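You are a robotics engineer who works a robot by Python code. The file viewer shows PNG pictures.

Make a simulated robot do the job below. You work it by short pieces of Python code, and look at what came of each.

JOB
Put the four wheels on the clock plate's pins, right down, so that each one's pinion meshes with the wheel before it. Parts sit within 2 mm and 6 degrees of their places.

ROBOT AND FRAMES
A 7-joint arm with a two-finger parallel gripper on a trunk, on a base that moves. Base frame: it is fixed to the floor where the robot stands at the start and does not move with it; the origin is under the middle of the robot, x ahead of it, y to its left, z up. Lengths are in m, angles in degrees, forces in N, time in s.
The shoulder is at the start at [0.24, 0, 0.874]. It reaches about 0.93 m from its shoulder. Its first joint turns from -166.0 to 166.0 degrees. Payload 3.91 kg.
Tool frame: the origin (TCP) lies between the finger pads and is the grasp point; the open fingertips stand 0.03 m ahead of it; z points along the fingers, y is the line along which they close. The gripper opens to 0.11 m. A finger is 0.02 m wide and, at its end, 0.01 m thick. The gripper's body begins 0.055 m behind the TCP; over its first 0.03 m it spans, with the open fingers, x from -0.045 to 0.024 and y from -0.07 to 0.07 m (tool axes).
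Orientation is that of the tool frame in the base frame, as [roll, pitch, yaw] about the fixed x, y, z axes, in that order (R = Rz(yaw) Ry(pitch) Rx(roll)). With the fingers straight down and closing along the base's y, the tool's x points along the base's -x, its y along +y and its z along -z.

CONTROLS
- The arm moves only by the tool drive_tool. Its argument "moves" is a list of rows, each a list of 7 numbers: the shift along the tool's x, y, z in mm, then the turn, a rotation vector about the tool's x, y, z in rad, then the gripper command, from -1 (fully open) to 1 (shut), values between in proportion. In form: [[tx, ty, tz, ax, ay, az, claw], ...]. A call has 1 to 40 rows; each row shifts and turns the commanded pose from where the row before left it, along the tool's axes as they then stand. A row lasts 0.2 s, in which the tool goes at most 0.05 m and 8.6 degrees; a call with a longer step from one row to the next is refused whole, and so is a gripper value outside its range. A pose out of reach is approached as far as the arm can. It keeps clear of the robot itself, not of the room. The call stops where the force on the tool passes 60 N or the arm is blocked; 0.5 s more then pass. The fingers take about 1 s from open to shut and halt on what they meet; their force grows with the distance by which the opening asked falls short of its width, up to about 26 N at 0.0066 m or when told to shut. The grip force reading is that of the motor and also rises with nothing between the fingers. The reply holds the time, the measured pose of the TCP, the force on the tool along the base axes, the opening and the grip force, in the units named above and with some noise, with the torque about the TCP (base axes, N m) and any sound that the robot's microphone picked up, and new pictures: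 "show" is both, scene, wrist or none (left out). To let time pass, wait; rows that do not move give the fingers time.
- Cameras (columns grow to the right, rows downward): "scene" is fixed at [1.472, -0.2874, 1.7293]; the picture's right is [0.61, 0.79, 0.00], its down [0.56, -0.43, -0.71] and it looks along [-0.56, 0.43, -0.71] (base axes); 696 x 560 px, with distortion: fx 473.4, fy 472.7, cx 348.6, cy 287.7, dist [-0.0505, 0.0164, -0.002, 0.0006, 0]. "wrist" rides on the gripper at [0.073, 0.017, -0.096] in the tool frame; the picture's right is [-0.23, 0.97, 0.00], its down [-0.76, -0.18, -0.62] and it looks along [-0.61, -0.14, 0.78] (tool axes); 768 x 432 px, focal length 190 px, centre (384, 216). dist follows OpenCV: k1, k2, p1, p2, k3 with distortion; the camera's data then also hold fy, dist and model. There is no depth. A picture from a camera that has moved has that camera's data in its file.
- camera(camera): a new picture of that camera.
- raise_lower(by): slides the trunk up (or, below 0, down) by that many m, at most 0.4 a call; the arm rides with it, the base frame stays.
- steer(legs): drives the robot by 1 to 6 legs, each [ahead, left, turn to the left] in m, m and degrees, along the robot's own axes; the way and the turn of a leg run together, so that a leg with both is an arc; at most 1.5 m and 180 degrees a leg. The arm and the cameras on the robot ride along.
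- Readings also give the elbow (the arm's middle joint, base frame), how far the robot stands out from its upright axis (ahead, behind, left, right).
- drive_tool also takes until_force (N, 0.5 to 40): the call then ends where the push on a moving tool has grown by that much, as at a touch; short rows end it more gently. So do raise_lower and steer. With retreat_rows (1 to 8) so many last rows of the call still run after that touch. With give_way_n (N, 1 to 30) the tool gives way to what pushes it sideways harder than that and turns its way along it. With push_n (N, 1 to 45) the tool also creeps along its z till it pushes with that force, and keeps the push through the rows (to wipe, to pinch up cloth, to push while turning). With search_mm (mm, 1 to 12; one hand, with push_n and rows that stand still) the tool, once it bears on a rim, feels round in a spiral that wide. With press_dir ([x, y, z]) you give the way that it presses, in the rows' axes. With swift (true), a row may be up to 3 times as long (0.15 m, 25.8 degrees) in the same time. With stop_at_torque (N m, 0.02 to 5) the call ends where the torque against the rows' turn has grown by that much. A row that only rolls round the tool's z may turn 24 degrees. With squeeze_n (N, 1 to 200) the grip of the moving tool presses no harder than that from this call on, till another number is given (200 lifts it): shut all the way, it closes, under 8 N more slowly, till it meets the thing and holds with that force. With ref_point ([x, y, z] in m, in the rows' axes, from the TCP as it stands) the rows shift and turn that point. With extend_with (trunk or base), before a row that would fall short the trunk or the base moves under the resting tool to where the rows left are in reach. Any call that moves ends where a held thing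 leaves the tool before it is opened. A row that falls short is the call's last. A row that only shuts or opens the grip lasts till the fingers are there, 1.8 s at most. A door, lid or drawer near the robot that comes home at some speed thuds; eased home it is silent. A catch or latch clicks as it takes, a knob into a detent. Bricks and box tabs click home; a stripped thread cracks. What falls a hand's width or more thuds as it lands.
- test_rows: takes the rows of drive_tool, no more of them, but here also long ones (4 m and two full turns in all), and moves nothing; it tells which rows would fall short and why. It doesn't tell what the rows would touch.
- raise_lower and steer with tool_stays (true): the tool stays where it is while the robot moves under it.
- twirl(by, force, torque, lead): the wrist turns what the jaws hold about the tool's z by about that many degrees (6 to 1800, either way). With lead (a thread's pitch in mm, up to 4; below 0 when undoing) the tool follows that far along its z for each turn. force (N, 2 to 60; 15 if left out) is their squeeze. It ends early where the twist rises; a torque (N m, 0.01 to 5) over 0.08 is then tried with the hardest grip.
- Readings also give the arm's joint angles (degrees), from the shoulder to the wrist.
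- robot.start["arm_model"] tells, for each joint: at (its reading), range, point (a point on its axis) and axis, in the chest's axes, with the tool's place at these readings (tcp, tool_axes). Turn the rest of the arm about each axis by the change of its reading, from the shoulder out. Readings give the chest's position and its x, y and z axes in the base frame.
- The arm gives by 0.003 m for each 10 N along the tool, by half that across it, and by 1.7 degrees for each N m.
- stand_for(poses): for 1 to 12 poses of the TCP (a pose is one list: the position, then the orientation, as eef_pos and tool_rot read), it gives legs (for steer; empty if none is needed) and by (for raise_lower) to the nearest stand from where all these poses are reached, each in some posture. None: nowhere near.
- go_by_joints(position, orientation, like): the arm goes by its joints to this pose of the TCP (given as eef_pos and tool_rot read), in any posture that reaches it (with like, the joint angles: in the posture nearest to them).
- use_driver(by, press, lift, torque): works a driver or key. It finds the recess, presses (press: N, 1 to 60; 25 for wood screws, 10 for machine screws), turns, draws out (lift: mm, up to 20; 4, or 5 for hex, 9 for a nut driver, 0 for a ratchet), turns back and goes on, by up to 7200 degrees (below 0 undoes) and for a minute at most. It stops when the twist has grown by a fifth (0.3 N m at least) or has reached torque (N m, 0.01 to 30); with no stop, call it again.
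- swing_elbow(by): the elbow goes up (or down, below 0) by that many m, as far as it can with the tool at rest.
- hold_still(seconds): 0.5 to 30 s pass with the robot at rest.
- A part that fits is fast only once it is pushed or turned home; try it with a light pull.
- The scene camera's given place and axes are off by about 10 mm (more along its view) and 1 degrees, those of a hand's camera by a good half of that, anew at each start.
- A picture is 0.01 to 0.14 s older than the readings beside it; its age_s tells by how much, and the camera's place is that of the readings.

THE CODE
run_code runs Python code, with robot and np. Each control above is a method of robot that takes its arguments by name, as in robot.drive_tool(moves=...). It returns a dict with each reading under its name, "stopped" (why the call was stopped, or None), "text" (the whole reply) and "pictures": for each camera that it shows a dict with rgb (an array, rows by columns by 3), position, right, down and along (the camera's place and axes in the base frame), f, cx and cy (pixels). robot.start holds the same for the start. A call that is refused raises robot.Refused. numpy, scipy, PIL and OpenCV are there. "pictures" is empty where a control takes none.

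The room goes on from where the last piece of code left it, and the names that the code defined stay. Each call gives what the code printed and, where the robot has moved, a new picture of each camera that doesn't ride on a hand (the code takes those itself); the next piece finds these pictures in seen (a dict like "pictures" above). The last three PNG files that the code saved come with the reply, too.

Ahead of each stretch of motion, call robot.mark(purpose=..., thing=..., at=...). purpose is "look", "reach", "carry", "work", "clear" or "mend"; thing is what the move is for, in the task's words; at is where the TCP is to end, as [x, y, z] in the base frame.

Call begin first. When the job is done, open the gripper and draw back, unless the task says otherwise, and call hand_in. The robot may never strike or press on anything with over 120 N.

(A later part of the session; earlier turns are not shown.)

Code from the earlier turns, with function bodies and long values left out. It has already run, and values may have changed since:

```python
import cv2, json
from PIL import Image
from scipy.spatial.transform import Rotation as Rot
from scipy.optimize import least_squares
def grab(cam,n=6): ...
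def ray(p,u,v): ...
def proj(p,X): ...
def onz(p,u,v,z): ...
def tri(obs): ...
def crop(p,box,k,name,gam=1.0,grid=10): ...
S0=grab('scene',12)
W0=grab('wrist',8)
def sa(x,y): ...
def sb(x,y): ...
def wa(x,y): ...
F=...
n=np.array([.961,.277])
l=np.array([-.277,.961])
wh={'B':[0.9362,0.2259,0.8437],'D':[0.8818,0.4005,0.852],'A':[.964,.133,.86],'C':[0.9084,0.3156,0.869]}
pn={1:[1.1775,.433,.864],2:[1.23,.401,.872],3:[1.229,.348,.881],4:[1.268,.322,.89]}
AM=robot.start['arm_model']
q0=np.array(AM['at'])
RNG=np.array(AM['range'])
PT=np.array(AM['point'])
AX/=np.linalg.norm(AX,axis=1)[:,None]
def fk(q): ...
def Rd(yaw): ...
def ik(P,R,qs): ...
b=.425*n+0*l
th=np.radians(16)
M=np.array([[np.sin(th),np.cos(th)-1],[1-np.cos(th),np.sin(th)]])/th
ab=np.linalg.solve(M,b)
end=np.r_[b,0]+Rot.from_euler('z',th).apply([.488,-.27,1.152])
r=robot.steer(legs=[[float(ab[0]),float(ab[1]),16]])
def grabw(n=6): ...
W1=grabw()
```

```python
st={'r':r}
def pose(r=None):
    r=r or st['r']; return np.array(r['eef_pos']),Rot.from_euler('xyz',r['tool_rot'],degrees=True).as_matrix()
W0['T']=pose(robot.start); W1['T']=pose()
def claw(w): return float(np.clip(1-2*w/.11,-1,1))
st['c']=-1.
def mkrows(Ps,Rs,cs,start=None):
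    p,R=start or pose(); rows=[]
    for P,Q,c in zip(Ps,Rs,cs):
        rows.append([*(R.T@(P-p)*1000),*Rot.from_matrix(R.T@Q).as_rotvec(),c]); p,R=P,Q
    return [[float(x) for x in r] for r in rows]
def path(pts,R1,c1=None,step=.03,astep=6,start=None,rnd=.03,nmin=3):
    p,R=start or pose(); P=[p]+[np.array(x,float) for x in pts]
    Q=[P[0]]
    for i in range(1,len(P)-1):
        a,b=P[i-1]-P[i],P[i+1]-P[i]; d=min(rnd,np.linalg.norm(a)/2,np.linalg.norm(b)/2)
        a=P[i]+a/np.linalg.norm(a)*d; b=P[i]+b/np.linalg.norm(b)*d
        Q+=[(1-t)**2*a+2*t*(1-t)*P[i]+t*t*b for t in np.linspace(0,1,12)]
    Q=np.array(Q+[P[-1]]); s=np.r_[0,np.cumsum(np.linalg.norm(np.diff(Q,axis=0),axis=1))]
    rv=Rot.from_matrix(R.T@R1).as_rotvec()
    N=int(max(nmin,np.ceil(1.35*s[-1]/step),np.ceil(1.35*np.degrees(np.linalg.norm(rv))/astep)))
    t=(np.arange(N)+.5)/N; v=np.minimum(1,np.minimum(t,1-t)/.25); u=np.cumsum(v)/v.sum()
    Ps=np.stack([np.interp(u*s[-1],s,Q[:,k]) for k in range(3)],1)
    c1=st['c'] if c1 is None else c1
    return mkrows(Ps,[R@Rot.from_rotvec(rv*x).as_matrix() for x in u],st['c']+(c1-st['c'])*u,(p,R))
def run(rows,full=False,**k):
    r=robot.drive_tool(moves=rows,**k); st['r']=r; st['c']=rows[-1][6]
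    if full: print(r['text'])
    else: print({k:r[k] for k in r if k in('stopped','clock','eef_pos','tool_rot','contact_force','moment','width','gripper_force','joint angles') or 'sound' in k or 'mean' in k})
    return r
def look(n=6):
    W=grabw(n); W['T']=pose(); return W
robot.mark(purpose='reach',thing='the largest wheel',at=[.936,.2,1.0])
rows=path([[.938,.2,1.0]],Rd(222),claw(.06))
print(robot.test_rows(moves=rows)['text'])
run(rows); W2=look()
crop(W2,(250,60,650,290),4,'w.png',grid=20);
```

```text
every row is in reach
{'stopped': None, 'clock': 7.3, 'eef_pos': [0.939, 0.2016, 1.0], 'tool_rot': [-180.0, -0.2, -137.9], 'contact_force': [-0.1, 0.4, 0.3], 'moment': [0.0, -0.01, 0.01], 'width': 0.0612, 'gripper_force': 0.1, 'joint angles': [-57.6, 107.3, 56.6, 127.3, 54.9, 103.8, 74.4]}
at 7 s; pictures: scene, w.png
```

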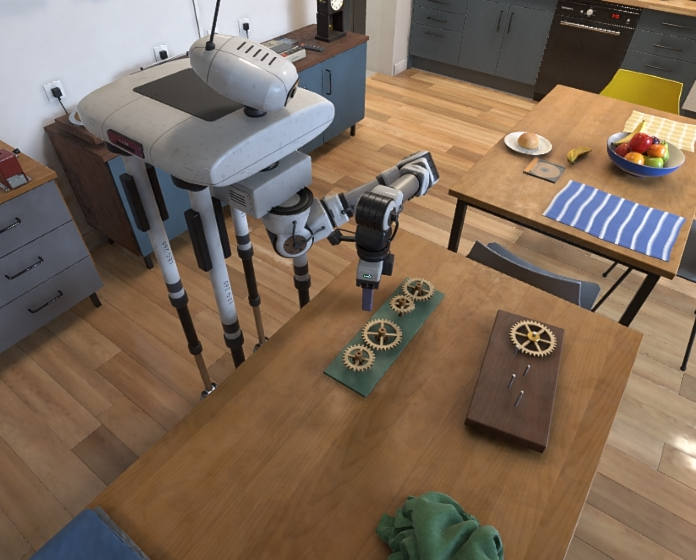

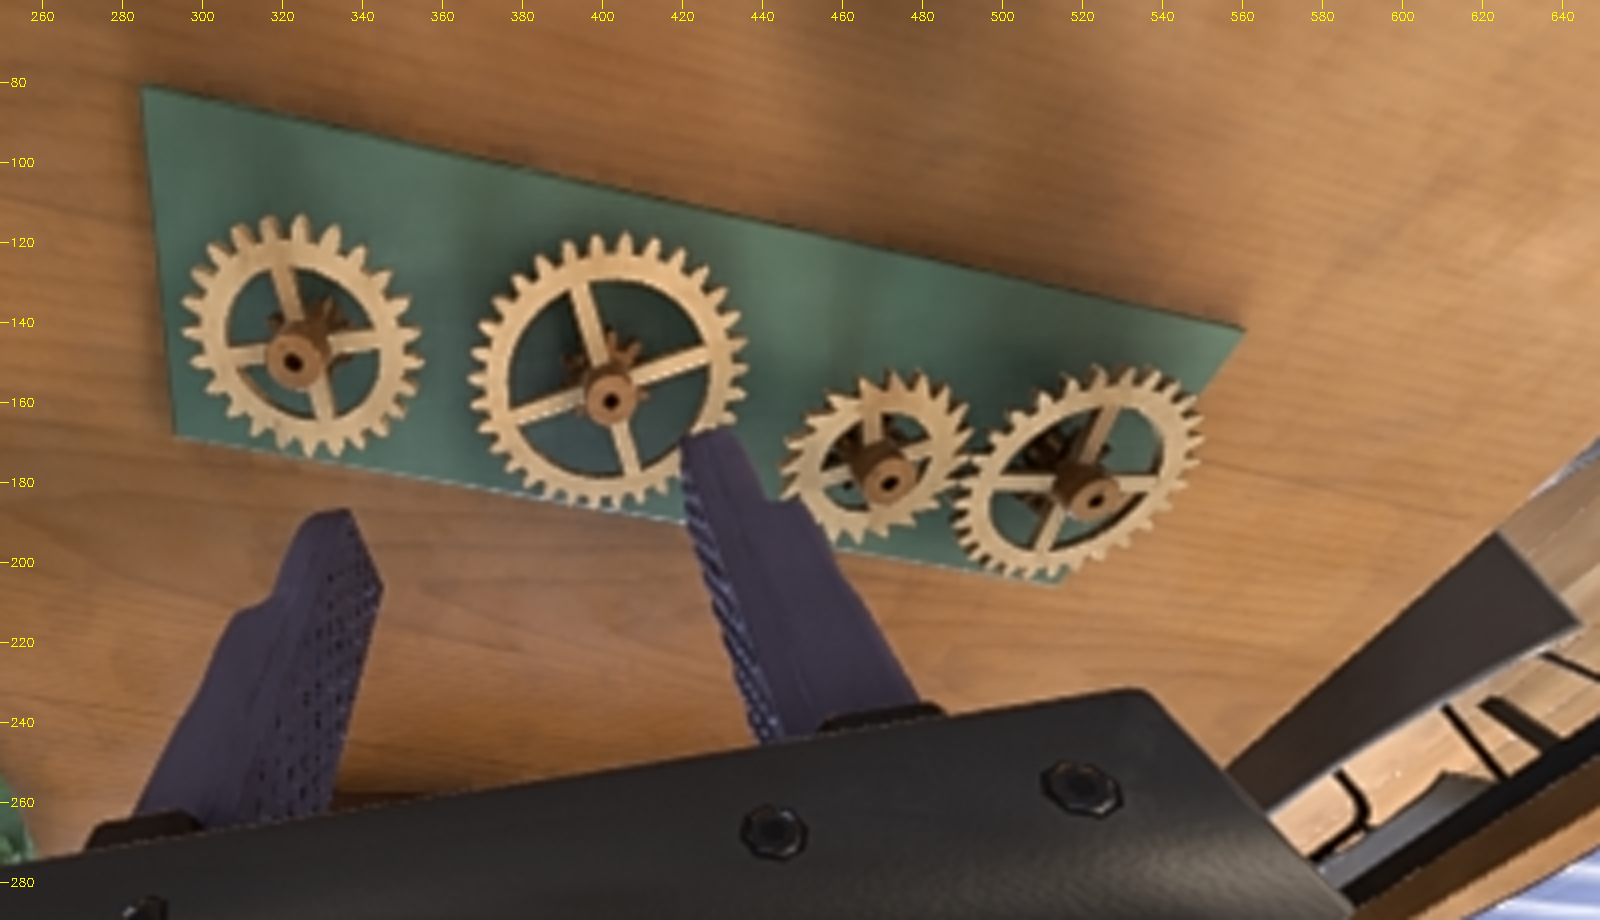

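```python
def blob(p,u,v,rad=3.5,sign=-1):
    g=p['img'][...,0]*sign
    for it in range(6):
        x0,y0=int(round(u)),int(round(v)); k=int(rad+2)
        Y,X=np.mgrid[y0-k:y0+k+1,x0-k:x0+k+1]; G=g[y0-k:y0+k+1,x0-k:x0+k+1]; d=np.hypot(X-u,Y-v)
        bg=np.median(G[(d>rad-.7)&(d<rad+.7)]); pk=G[d<rad].max(); w=np.clip(G-bg-.2*(pk-bg),0,None)*(d<rad)
        u,v=(w*X).sum()/w.sum(),(w*Y).sum()/w.sum()
    return float(u),float(v)
def cp(box,k,x,y): return box[0]+x/k-.5,box[1]+y/k-.5
OB={}
for k,a,b in[('A',(909,283),(294,362)),('B',(1011,248),(611,401)),('C',(1139,226),(890,483)),('D',(1235,193),(1095,501))]:
    OB[k]=[(W1,*blob(W1,*cp((0,0),2,*a),2.5)),(W2,*blob(W2,*cp((250,60),4,*b),4))]
    print(k,[np.round(o[1:],2) for o in OB[k]],tri(OB[k]))
crop(W1,(405,35,655,255),6,'a.png',grid=20);crop(W2,(275,70,575,220),5,'w.png',.7,grid=20);
for W in(W0,W1,W2):
    p,R=W['T']; print(R.T@(W['position']-p),R.T@W['right'],R.T@W['along'])
```

```text
A [array([454.86, 141.31]), array([322.88, 150.26])] (array([0.98459968, 0.13723081, 0.85120687]), [array([0.1, 0.5]), array([ 0.1, -0.7])])
B [array([505.88, 124.28]), array([402.34, 159.9 ])] (array([0.95252566, 0.23906311, 0.83018971]), [array([0. , 0.4]), array([ 0.1, -0.6])])
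C [array([569.35, 112.96]), array([471.94, 180.44])] (array([0.92362096, 0.33529188, 0.85183286]), [array([0.1, 0.4]), array([ 0.1, -0.5])])
D [array([617.29,  96.22]), array([523.58, 184.82])] (array([0.89687156, 0.45414547, 0.80292866]), [array([0. , 0.4]), array([ 0.1, -0.4])])
[ 0.0728  0.0166 -0.0938] [-2.267e-01  9.740e-01  3.000e-04] [-0.6075 -0.1416  0.7816]
[ 0.07318563  0.01720824 -0.0953    ] [-2.28648370e-01  9.73504686e-01 -2.00000000e-04] [-0.60613393 -0.14219622  0.7825    ]
[ 0.07382959  0.0169506  -0.09404286] [-2.26645598e-01  9.73954895e-01 -2.91142550e-04] [-0.6074454  -0.14113065  0.78178438]
at 7 s; pictures: a.png, w.png
```

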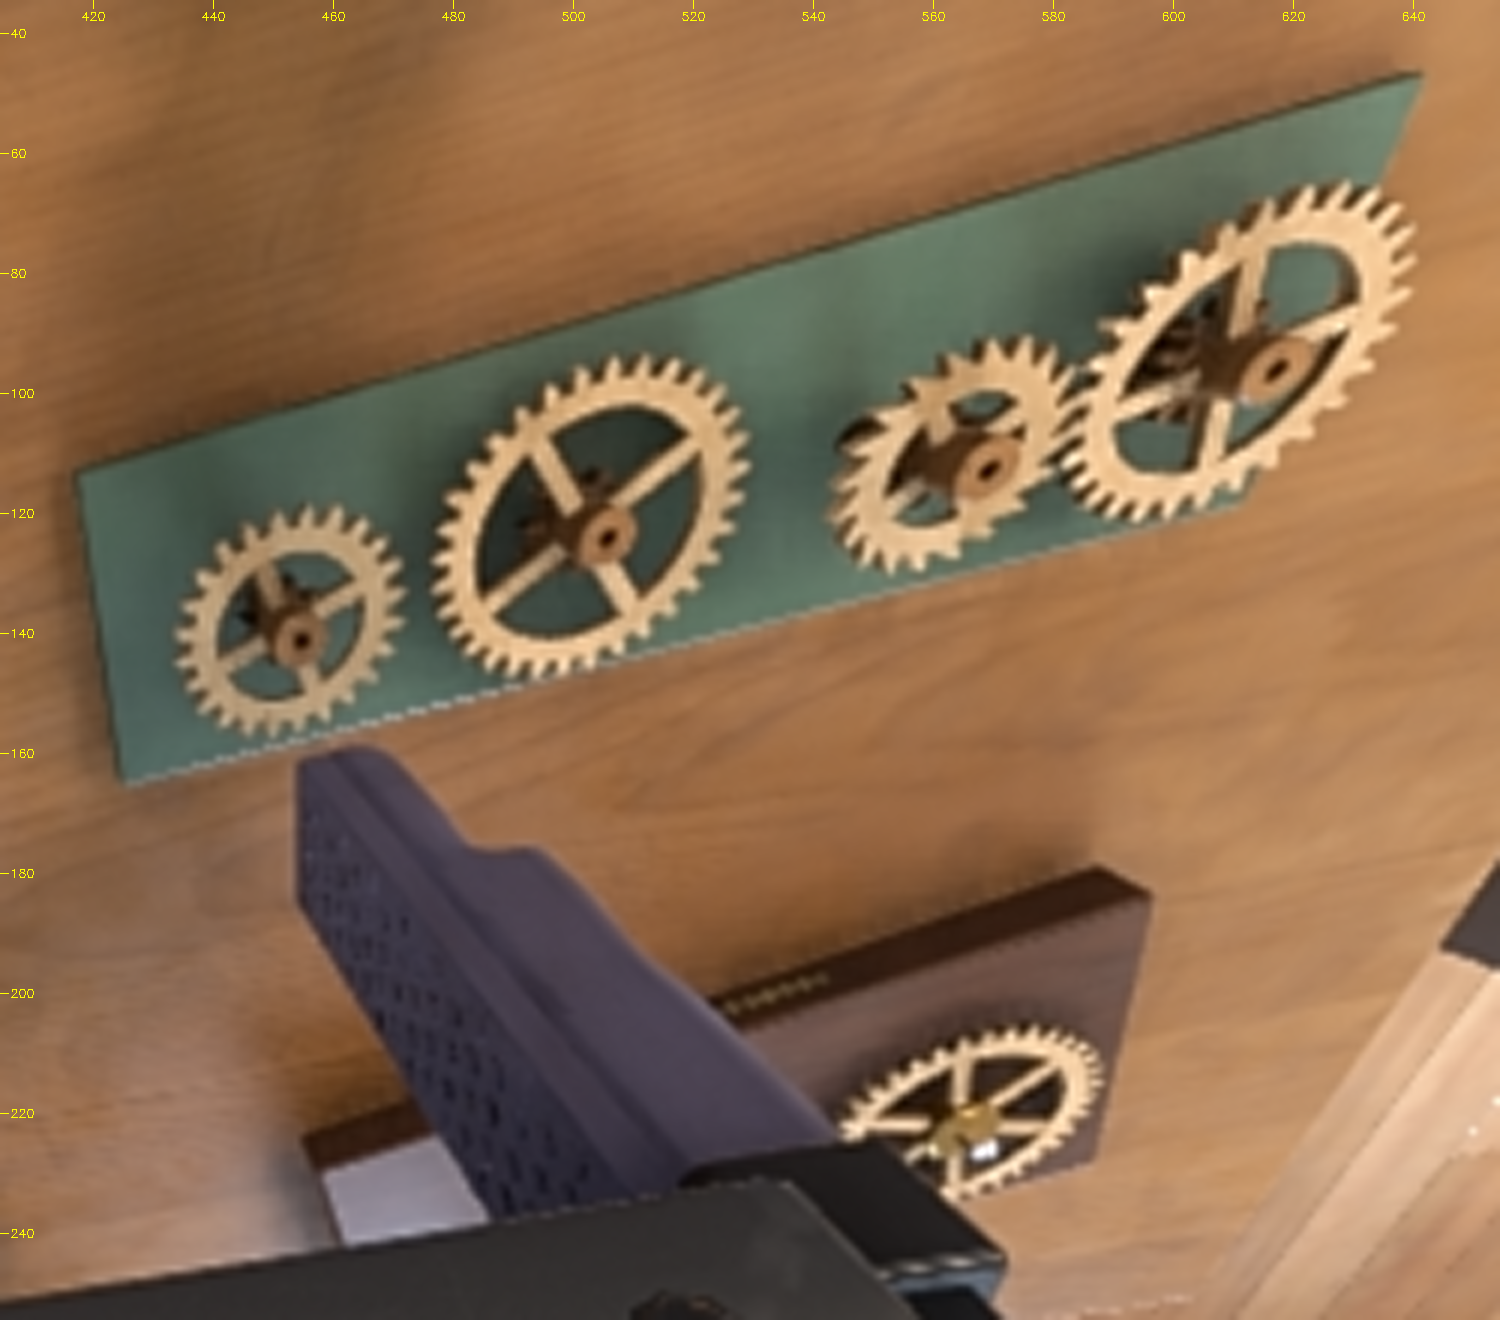

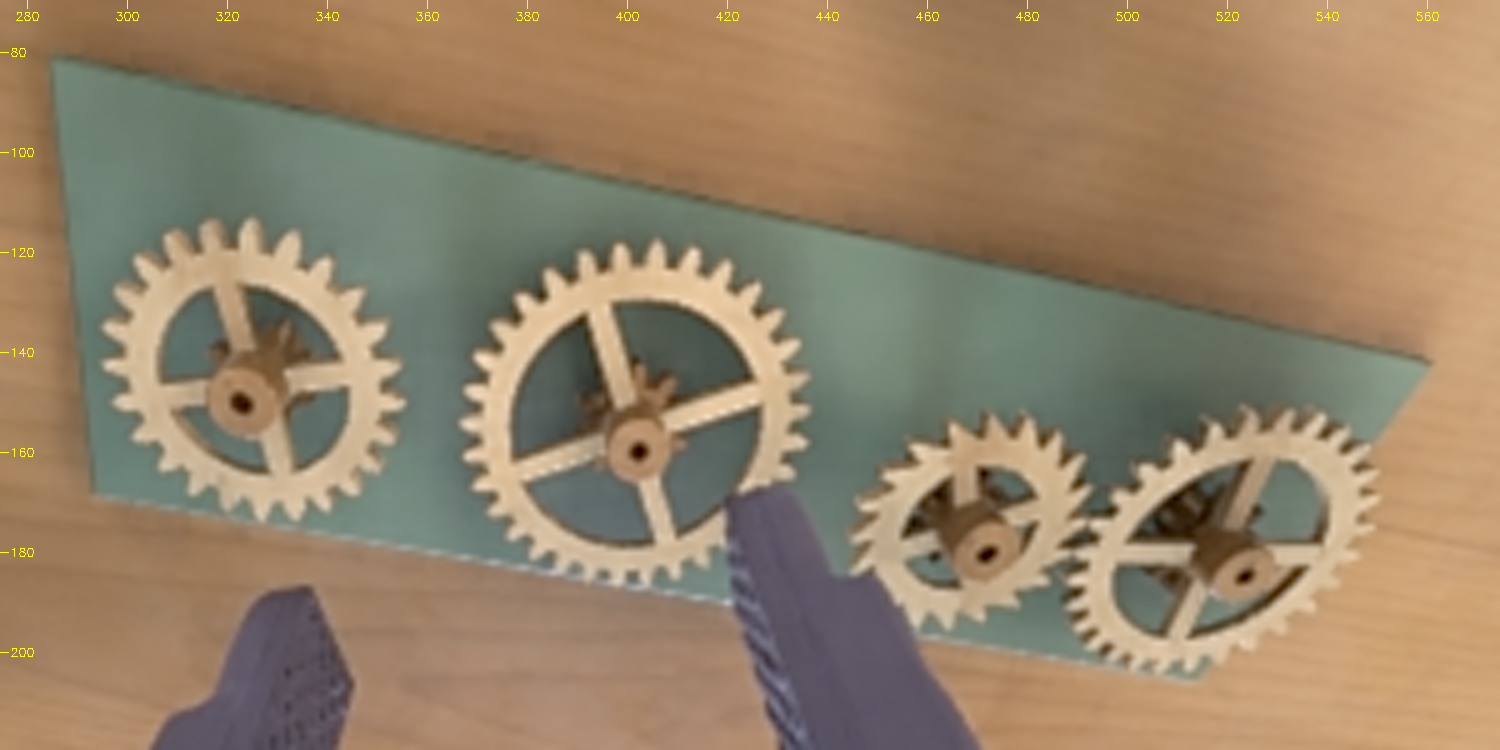

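```python
np.set_printoptions(precision=4,suppress=True,linewidth=170)
print(W2['position'],W2['along'],W2['right'])
for i in range(4):
    r=robot.hold_still(seconds=.5); c=robot.camera(camera='wrist'); w=c['pictures']['wrist']
    print(r['eef_pos'],r['tool_rot'],w['position'],w['along'],w['right'],r['joint angles'],r['chest position'],r['width'])
print(c['text'],c['taken'])
```

```text
[0.8731 0.1649 1.0943] [ 0.5433  0.3007 -0.7839] [-0.4848  0.8746 -0.0005]
[0.9389, 0.2015, 1.0002] [-180.0, -0.2, -137.9] [0.8731 0.1647 1.0945] [ 0.5433  0.3011 -0.7837] [-0.4847  0.8746 -0.0001] [-57.5, 107.3, 56.6, 127.3, 54.9, 103.8, 74.4] [0.5373, 0.1556, 0.9734] 0.0612
[0.9389, 0.2014, 1.0002] [-180.0, -0.2, -137.9] [0.8731 0.1647 1.0945] [ 0.5433  0.3011 -0.7837] [-0.4847  0.8746  0.    ] [-57.5, 107.3, 56.5, 127.3, 54.9, 103.8, 74.4] [0.5373, 0.1556, 0.9734] 0.0612
[0.9389, 0.2014, 1.0002] [-180.0, -0.2, -137.9] [0.8731 0.1647 1.0945] [ 0.5433  0.3011 -0.7837] [-0.4847  0.8746  0.    ] [-57.5, 107.3, 56.5, 127.3, 54.9, 103.8, 74.4] [0.5373, 0.1556, 0.9734] 0.0612
[0.9389, 0.2015, 1.0002] [-180.0, -0.2, -137.9] [0.8731 0.1647 1.0945] [ 0.5433  0.3011 -0.7837] [-0.4847  0.8746 -0.0001] [-57.5, 107.3, 56.5, 127.3, 54.9, 103.8, 74.4] [0.5373, 0.1556, 0.9734] 0.0612
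taken
at 9 s; pictures: scene
```

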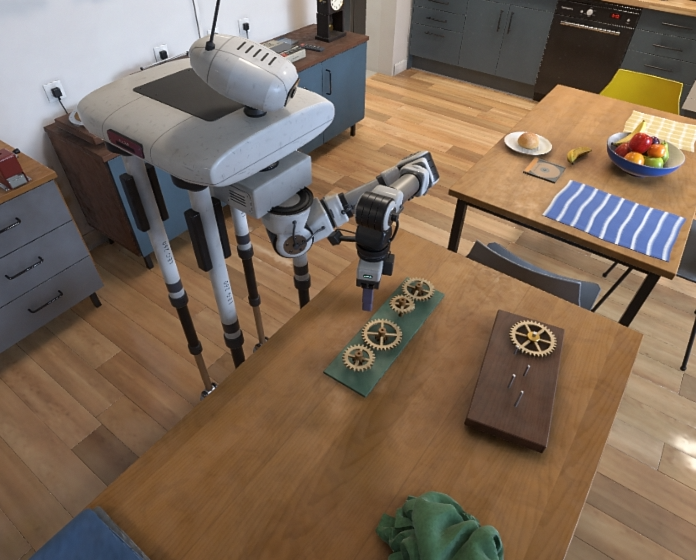

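```python
st['r']=r
for W in(W0,W1,W2): W['cx']=383.5;W['cy']=215.5
def look(n=6):
    W=grabw(n); W['T']=pose(); W['cx']=383.5;W['cy']=215.5; W['q']=st['r']['joint angles']; W['w']=st['r']['width']
    p,R=W['T']; print('cam in tool',R.T@(W['position']-p)); return W
a1=lambda x,y:(W1,*cp((405,35),6,x,y)); a2=lambda x,y:(W2,*cp((275,70),5,x,y))
for k,xy in[('A',(394,796)),('B',(605,584)),('C',(789,313)),('D',(937,177))]: OB[k].append((S0,*blob(S0,*sa(*xy),2.2)))
OB['B'].append((W0,*wa(322,600)));OB['C'].append((W0,*wa(804,569)));OB['D'].append((W0,*wa(1147,412)))
OB['m1']=[a1(77,474),a2(52,58),(S0,*sa(78,957))]
OB['m2']=[a1(123,786),a2(93,494),(S0,*sa(459,1183))]
OB['m3']=[a1(1240,510),a2(1200,682),(S0,*sa(1168,263))]
OB['m4']=[a1(1424,73),a2(1433,361),(S0,*sa(828,103)),(W0,*wa(1268,110))]
OB['pl1']=[a1(1153,896),(S0,*sb(394,88)),(W0,*wa(1062,678))]
OB['pl4']=[a1(323,1174),(S0,*sb(106,1058))]
OB['pl2']=[a1(1093,1162),(S0,*sb(985,265))]
for k in['C foot','p1 foot','p1 top','p2 foot','p2 top','p3 foot','p3 top','g top']: OB[k]=[(S0,*F[k][0]),(W0,*F[k][1])]
OB['g top'].append(a1(984,1150))
def Rc(p): return np.stack([p['right'],p['down'],p['along']],1)
def corr(p,e):
    q=dict(p);R=Rc(p);q['position']=p['position']+R@e[:3];R=R@cv2.Rodrigues(np.array(e[3:6],float))[0]
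    q['right'],q['down'],q['along']=R.T;return q
CAL={'w':np.zeros(6),'s':np.zeros(6)}
def C(p): return corr(p,CAL['s'] if 'dist' in p else CAL['w'])
def ba(verbose=True):
    ks=list(OB); X0=np.array([tri([(C(p),u,v) for p,u,v in OB[k]])[0] for k in ks])
    views={id(o[0]):o[0] for k in ks for o in OB[k]}
    idx={i:np.array([(j,o[1],o[2]) for j,k in enumerate(ks) for o in OB[k] if id(o[0])==i]) for i in views}
    def f(x):
        X=x[12:].reshape(-1,3);res=[x[:3]/.005,x[3:6]/.01,x[6:9]/.012,x[9:12]/.017]
        for i,p in views.items():
            q=corr(p,x[6:12] if 'dist' in p else x[:6]);I=idx[i]
            res.append((proj(q,X[I[:,0].astype(int)])-I[:,1:]).ravel()/(.8 if p is W0 else .3))
        return np.concatenate(res)
    s=least_squares(f,np.r_[CAL['w'],CAL['s'],X0.ravel()],x_scale=.001,loss='soft_l1',f_scale=2)
    sd=np.sqrt(np.diag(np.linalg.inv(s.jac.T@s.jac)))
    CAL['w'],CAL['s']=s.x[:6],s.x[6:12]; print('w',s.x[:6],sd[:6],'\ns',s.x[6:12],sd[6:12],'rms',np.sqrt(np.mean(s.fun**2)))
    X=dict(zip(ks,s.x[12:].reshape(-1,3)))
    if verbose:
        for j,k in enumerate(ks): print(k,X[k],sd[12+3*j:15+3*j],[np.round(proj(C(p),X[k])[0]-[u,v],1).tolist() for p,u,v in OB[k]])
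    return X
X=ba()
for W,w in((W1,.11),(W2,.0612)):
    p,R=W['T']; print(proj(C(W),np.array([[sx*.01,sy*w/2,.03] for sy in(-1,1) for sx in(1,-1)])@R.T+p).round(1).tolist())
print(a1(298,760)[1:],a1(298,900)[1:],a2(311,586)[1:],a2(354,685)[1:],a2(725,497)[1:])
```

```text
w [-0.0009 -0.0014 -0.0001  0.0019  0.0062  0.0029] [0.0023 0.0036 0.004  0.0034 0.0023 0.0027] 
s [ 0.0008  0.0034 -0.0106 -0.006   0.0106 -0.0168] [0.0072 0.0066 0.0058 0.0048 0.0053 0.0027] rms 0.6260485213293836
A [0.9816 0.1387 0.8549] [0.0017 0.0027 0.0049] [[0.1, 0.2], [-0.0, -0.1], [0.1, -0.0]]
B [0.9492 0.2384 0.8368] [0.0016 0.0028 0.005 ] [[-0.1, 0.1], [0.1, -0.1], [-0.1, -0.0], [0.1, -0.1]]
C [0.9199 0.3287 0.8634] [0.0016 0.0031 0.0051] [[-0.1, 0.1], [0.2, -0.0], [-0.1, -0.1], [-0.1, 0.0]]
D [0.8918 0.4145 0.8451] [0.0017 0.0034 0.0053] [[-0.1, 0.0], [0.1, -0.0], [0.0, -0.0], [0.1, 0.1]]
m1 [0.9443 0.0649 0.8032] [0.0016 0.0024 0.0049] [[0.3, 0.2], [-0.1, -0.2], [0.2, 0.2]]
m2 [1.0567 0.1009 0.8043] [0.0018 0.0028 0.005 ] [[-0.0, 0.0], [0.1, 0.2], [-0.4, 0.0]]
m3 [0.9341 0.4801 0.8032] [0.0018 0.004  0.0055] [[0.2, -0.8], [-1.1, 0.2], [0.2, -0.2]]
m4 [0.8204 0.4419 0.803 ] [0.0019 0.0034 0.0054] [[-0.1, -0.2], [0.0, 0.2], [-0.1, 0.3], [0.6, 0.2]]
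pl1 [1.0741 0.5311 0.8299] [0.0019 0.0042 0.0056] [[-0.1, 0.0], [0.0, -0.2], [-0.1, -0.3]]
pl4 [1.2402 0.2288 0.8336] [0.0023 0.0036 0.0054] [[-0.2, -0.1], [0.1, -0.1]]
pl2 [1.2196 0.6133 0.8299] [0.0021 0.005  0.0059] [[0.0, 0.0], [-0.0, 0.0]]
C foot [0.9187 0.3281 0.8062] [0.0022 0.0033 0.0054] [[0.0, -0.1], [-0.6, -0.0]]
p1 foot [1.1937 0.4475 0.8326] [0.0024 0.0047 0.006 ] [[0.0, -0.1], [-0.3, -0.0]]
p1 top [1.1918 0.4469 0.8615] [0.0024 0.0047 0.0059] [[-0.0, 0.0], [0.3, 0.0]]
p2 foot [1.2464 0.4154 0.8327] [0.0024 0.0048 0.0061] [[0.0, -0.0], [-0.2, -0.0]]
p2 top [1.246  0.415  0.8698] [0.0025 0.0048 0.006 ] [[0.0, -0.0], [-0.1, -0.0]]
p3 foot [1.246  0.3603 0.8337] [0.0025 0.0046 0.0061] [[0.0, -0.0], [-0.4, -0.0]]
p3 top [1.2448 0.3613 0.8795] [0.0025 0.0047 0.0059] [[-0.0, 0.0], [0.1, 0.0]]
g top [1.1904 0.5152 0.8582] [0.002  0.0044 0.0056] [[-0.1, 0.5], [0.6, 0.9], [0.2, -0.1]]
[[311.0, 195.9], [322.0, 215.7], [457.4, 164.8], [457.2, 189.2]]
[[341.0, 190.8], [349.8, 211.4], [422.7, 173.7], [425.3, 196.9]]
(454.1666666666667, 161.16666666666669) (454.1666666666667, 184.5) (336.7, 186.7) (345.3, 206.5) (419.5, 168.9)
at 9 s; pictures: none, as the robot has not moved
```

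```python
ims=[crop(W1,(285,180,335,230),14,None,.7),crop(W1,(440,150,490,200),14,None,.7),crop(W2,(310,175,360,225),14,None,.7),crop(W2,(405,158,455,208),14,None,.7)]
Image.fromarray(np.vstack([np.hstack(ims[:2]),np.hstack(ims[2:])])).save('w.png')
```

```text
at 9 s; pictures: w.png
```

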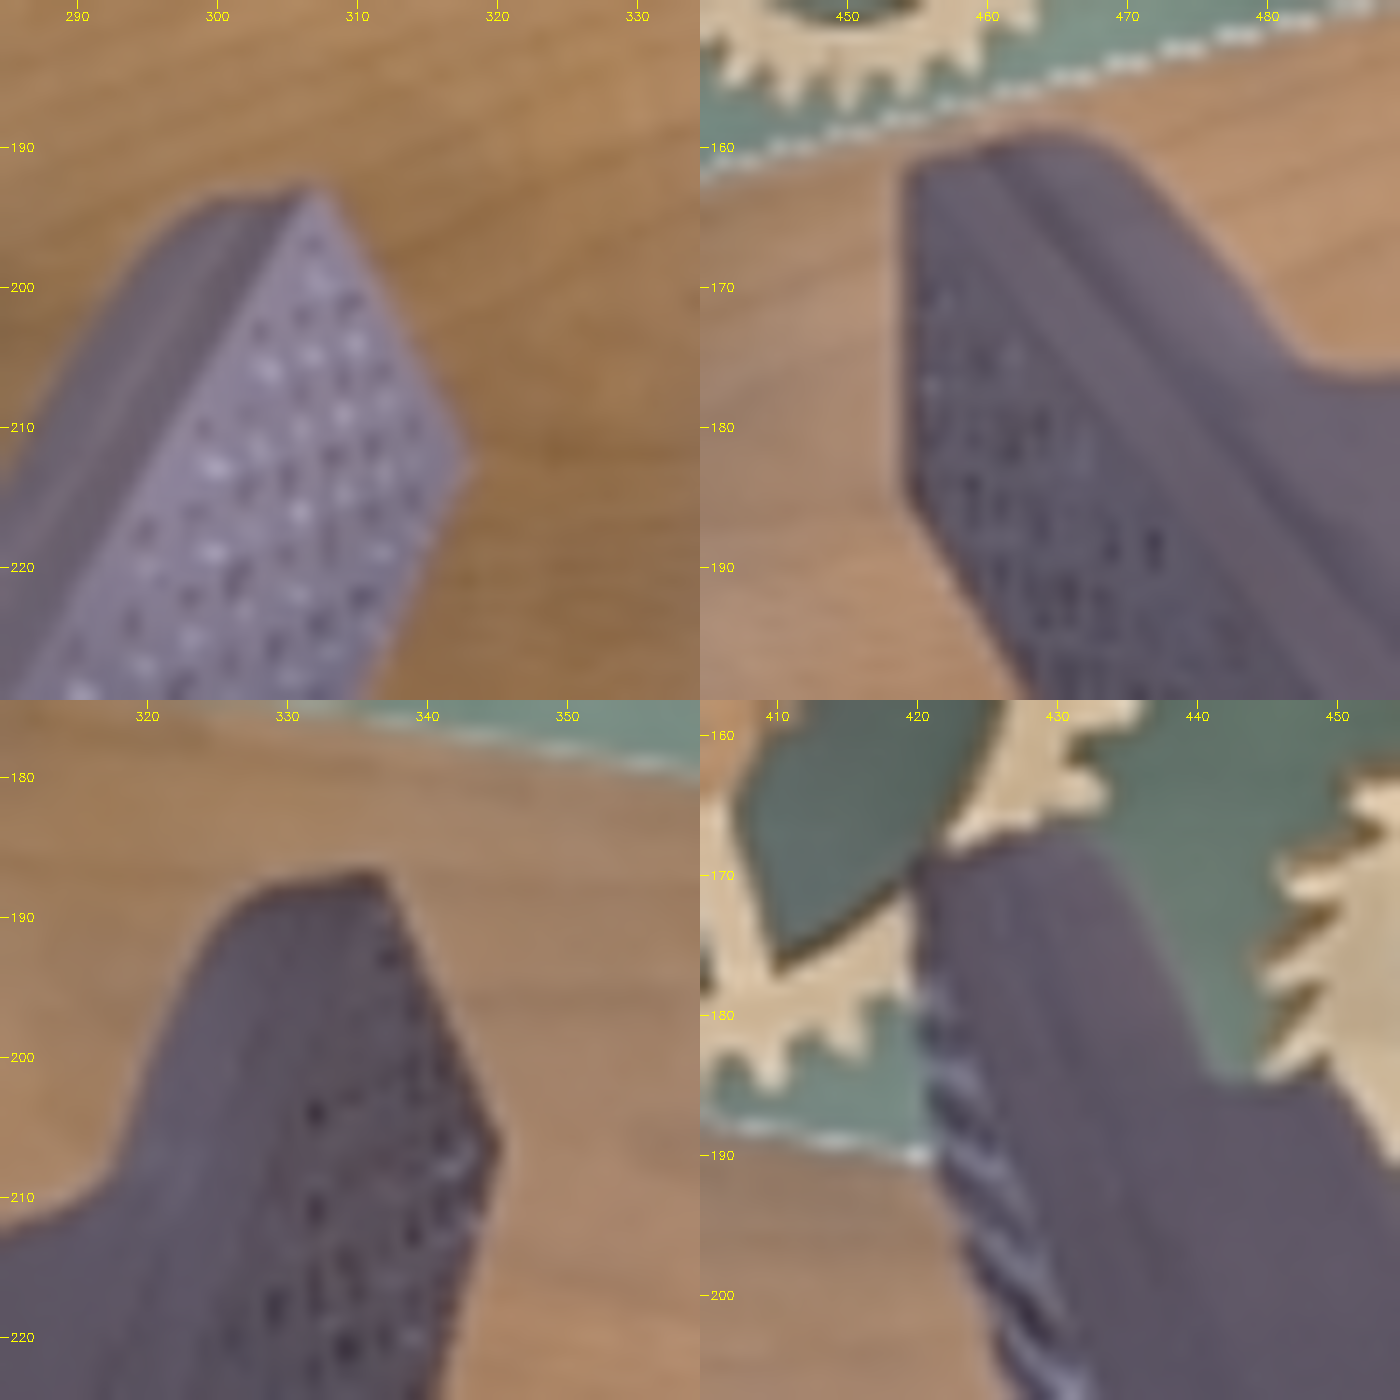

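```python
rr=np.array([-.2267,.974,0]);aa=np.array([-.6075,-.1414,.7816]);rr/=np.linalg.norm(rr);aa-=rr*(aa@rr);aa/=np.linalg.norm(aa)
NOM=dict(position=np.array([.073,.017,-.096]),right=rr,along=aa,down=np.cross(aa,rr),f=W1['f'],cx=383.5,cy=215.5)
FING=[(.11,1,-1,307.5,192.4),(.11,-1,-1,318.6,212.7),(.11,1,1,453.9,161.5),(.11,-1,1,453.9,184.6),(.0612,1,-1,337,186.6),(.0612,-1,-1,345.4,206.6),(.0612,1,1,419.5,168.8),(.0612,-1,1,421.1,191.1)]
def shift(p,d):
    q=dict(p);q['position']=p['position']+d[:3];q['right'],q['down'],q['along']=(cv2.Rodrigues(np.array(d[3:6],float))[0]@Rc(p)).T;return q
def C(p): return corr(p,CAL['s']) if 'dist' in p else shift(corr(p,CAL['w']),p.get('d',np.zeros(6)))
def CT(): return corr(NOM,CAL['w'])
def ba(verbose=True,sp=.0008):
    ks=[k for k in OB if len(OB[k])>1]; X0=np.array([tri([(C(p),u,v) for p,u,v in OB[k]])[0] for k in ks])
    views=list({id(o[0]):o[0] for k in ks for o in OB[k]}.values()); nv=len(views)
    idx=[np.array([(j,o[1],o[2]) for j,k in enumerate(ks) for o in OB[k] if o[0] is p]) for p in views]
    Fg=np.array(FING); o=15+6*nv
    def f(x):
        X=x[o:].reshape(-1,3);res=[x[:3]/.005,x[3:6]/.01,x[6:9]/.012,x[9:12]/.017,x[12:15]/.0005]
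        P=np.c_[Fg[:,1]*(.01+x[12]),Fg[:,2]*(Fg[:,0]/2+x[13]),np.full(len(Fg),.03+x[14])]
        res.append((proj(corr(NOM,x[:6]),P)-Fg[:,3:]).ravel()/.3)
        for i,p in enumerate(views):
            d=x[15+6*i:21+6*i]; res+=[d[:3]/(.002 if p is W0 else sp),d[3:]/.0015]
            q=shift(corr(p,x[6:12] if 'dist' in p else x[:6]),d);I=idx[i]
            res.append((proj(q,X[I[:,0].astype(int)])-I[:,1:]).ravel()/(.6 if p is W0 else .25))
        return np.concatenate(res)
    s=least_squares(f,np.r_[CAL['w'],CAL['s'],0,0,0,np.concatenate([p.get('d',np.zeros(6)) for p in views]),X0.ravel()],x_scale=.001,loss='soft_l1',f_scale=2,max_nfev=40)
    sd=np.sqrt(np.diag(np.linalg.inv(s.jac.T@s.jac)))
    CAL['w'],CAL['s']=s.x[:6],s.x[6:12]; print('w',s.x[:6],sd[:6],'\ns',s.x[6:12],'fing',s.x[12:15],'rms',np.sqrt(np.mean(s.fun**2)))
    for i,p in enumerate(views): p['d']=s.x[15+6*i:21+6*i]
    print('view d mm',[(p['d'][:3]*1000).round(1).tolist() for p in views])
    X=dict(zip(ks,s.x[o:].reshape(-1,3)))
    for j,k in enumerate(ks):
        if verbose is True or (verbose and k in verbose): print(k,X[k],sd[o+3*j:o+3+3*j],[np.round(proj(C(p),X[k])[0]-[u,v],1).tolist() for p,u,v in OB[k]])
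    return X
def C(p): return shift(corr(p,CAL['s'] if 'dist' in p else CAL['w']),p.get('d',np.zeros(6)))
X=ba(['A','B','C','D','p1 top'])
tg=X['B']+[0,0,.03+.022]
robot.mark(purpose='reach',thing='the largest wheel',at=tg.round(4).tolist())
run(path([tg],Rd(235),claw(.04))); W3=look()
crop(W3,(230,90,630,290),4,'w.png',.8,grid=20);
```

```text
w [ 0.0019  0.0014 -0.0008  0.0063  0.0056  0.0044] [0.0006 0.0007 0.0011 0.0042 0.0034 0.0019] 
s [ 0.0026  0.0032 -0.0084 -0.0035  0.0105 -0.014 ] fing [-0.0004  0.0007  0.    ] rms 0.7075668081219595
view d mm [[0.1, 0.1, -0.5], [0.1, -0.1, 0.3], [0.0, -0.0, 0.0], [-1.1, 0.5, 0.9]]
A [0.9809 0.141  0.8573] [0.0012 0.001  0.002 ] [[0.1, 0.0], [-0.0, -0.1], [0.1, 0.0]]
B [0.9487 0.2406 0.8392] [0.0013 0.0011 0.0022] [[-0.0, 0.1], [0.0, -0.1], [-0.0, -0.0], [0.3, -0.1]]
C [0.9197 0.3307 0.866 ] [0.0013 0.0015 0.0023] [[-0.1, 0.1], [0.1, -0.1], [-0.0, -0.1], [-0.0, -0.0]]
D [0.8918 0.4162 0.8479] [0.0014 0.002  0.0026] [[-0.1, 0.1], [0.1, -0.1], [0.0, -0.0], [-0.0, 0.0]]
p1 top [1.1911 0.448  0.8633] [0.0022 0.0028 0.0035] [[-0.0, 0.1], [0.3, 0.0]]
{'stopped': None, 'clock': 11.1, 'eef_pos': [0.9472, 0.24, 0.8893], 'tool_rot': [179.8, -0.1, -125.0], 'contact_force': [0.1, -0.6, 0.3], 'moment': [-0.02, -0.03, -0.02], 'width': 0.0411, 'gripper_force': 0.0, 'joint angles': [-64.2, 99.5, 71.3, 134.9, 69.8, 96.3, 67.4]}
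cam in tool [ 0.072   0.0184 -0.0959]
at 11 s; pictures: scene, w.png
```

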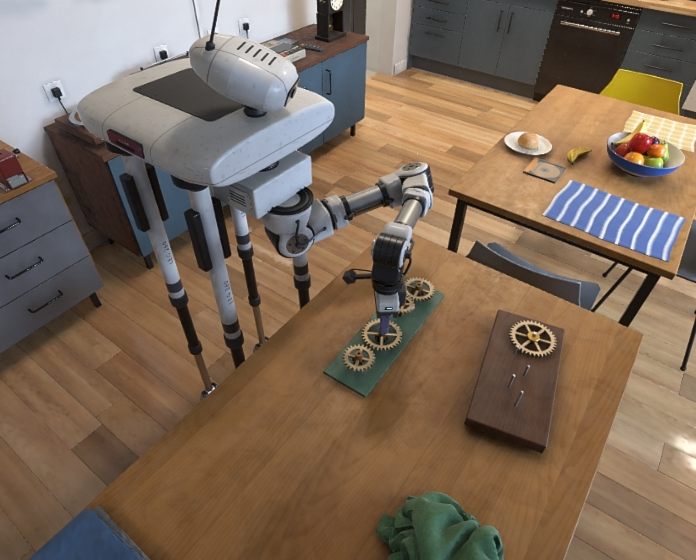

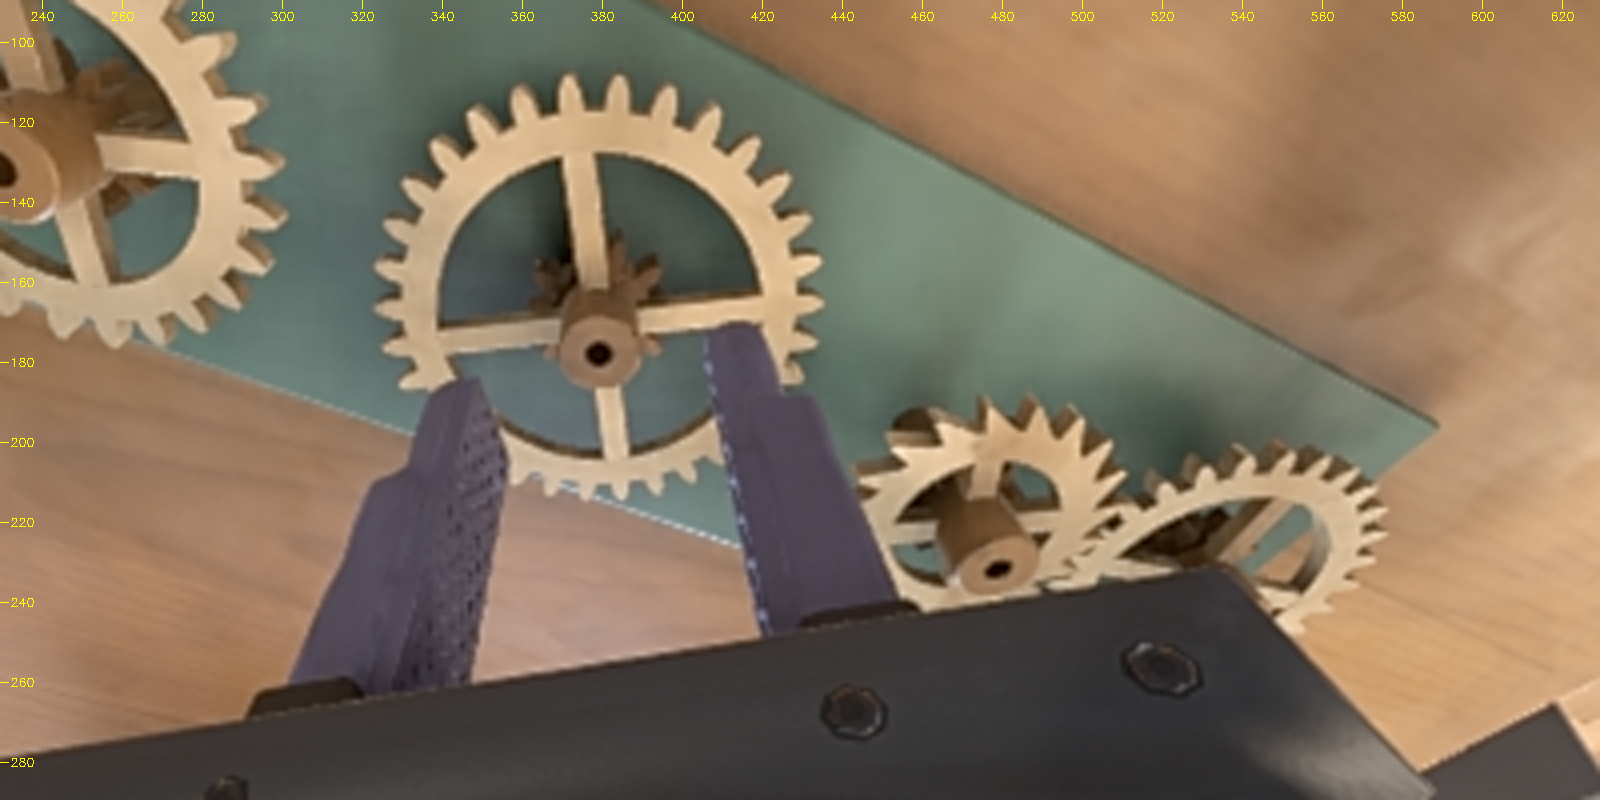

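```python
def addholes(W,ks,rad=.0045):
    for k in ks:
        uv=proj(C(W),X[k])[0]; r_=np.linalg.norm(proj(C(W),X[k]+rad*W['right'])[0]-uv)
        b=blob(W,*uv,max(3,r_*1.1)); print(k,uv,np.round(b,2)); OB[k].append((W,*b))
addholes(W3,'ABC')
OB['m4'].append((W3,*cp((230,90),4,1441,427)))
X=ba(['A','B','C','D','m4'])
def rect(p,c,half=.055,res=.0002,gam=.8,cal=True):
    t=np.arange(-half,half+res/2,res); Xg,Yg=np.meshgrid(c[0]+t,c[1]-t)
    uv=proj(C(p) if cal else p,np.c_[Xg.ravel(),Yg.ravel(),np.full(Xg.size,c[2])]).reshape(*Xg.shape,2).astype(np.float32)
    im=cv2.remap(p['img'],uv[...,0],uv[...,1],cv2.INTER_CUBIC); im=(np.clip(im/255,0,1)**gam*255).astype(np.uint8).copy()
    cv2.drawMarker(im,(len(t)//2,len(t)//2),(255,0,0),0,12); return im
Image.fromarray(np.vstack([np.hstack([rect(W,X['B']-[0,0,.014]) for W in(W1,W2,W3)]),np.hstack([rect(W2,X[k]-[0,0,.014]) for k in 'DAC'])])).save('a.png')
Image.fromarray(rect(S0,X['g top']-[0,0,.013],.08)).save('b.png')
crop(W3,(0,0,768,432),2,'w.png',grid=50);
```

```text
A [226.3529 131.8662] [228.59 131.46]
B [377.6531 178.1002] [379.29 178.08]
C [477.1977 231.6667] [479.08 231.9 ]
w [ 0.0016  0.0018 -0.0008  0.0093  0.0075  0.0047] [0.0004 0.0006 0.0011 0.0032 0.0027 0.0018] 
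s [ 0.0026  0.0054 -0.0089 -0.0009  0.0105 -0.0141] fing [-0.0004  0.0007  0.    ] rms 0.6931506172405287
view d mm [[0.1, 0.1, -0.6], [-0.3, 0.3, 0.5], [0.0, -0.0, 0.0], [0.2, -0.4, -0.1], [-1.0, 0.4, 0.9]]
A [0.9802 0.1415 0.8572] [0.0009 0.0007 0.0015] [[0.1, 0.0], [-0.0, -0.1], [0.1, 0.0], [-0.0, 0.0]]
B [0.9479 0.2411 0.8393] [0.0009 0.0008 0.0017] [[-0.1, 0.1], [-0.0, -0.1], [-0.0, 0.0], [0.3, -0.1], [0.0, 0.0]]
C [0.9189 0.3314 0.8662] [0.0008 0.0012 0.0017] [[-0.1, 0.1], [0.1, -0.1], [-0.0, -0.1], [0.0, -0.1], [-0.1, 0.1]]
D [0.8909 0.417  0.8483] [0.001  0.0016 0.002 ] [[-0.1, 0.1], [0.2, -0.1], [0.0, -0.0], [-0.0, 0.0]]
m4 [0.8195 0.4447 0.8068] [0.0011 0.0017 0.0021] [[-0.1, 0.0], [0.1, 0.3], [-0.1, 0.2], [0.5, 0.1], [0.0, -0.2]]
at 11 s; pictures: a.png, b.png, w.png
```

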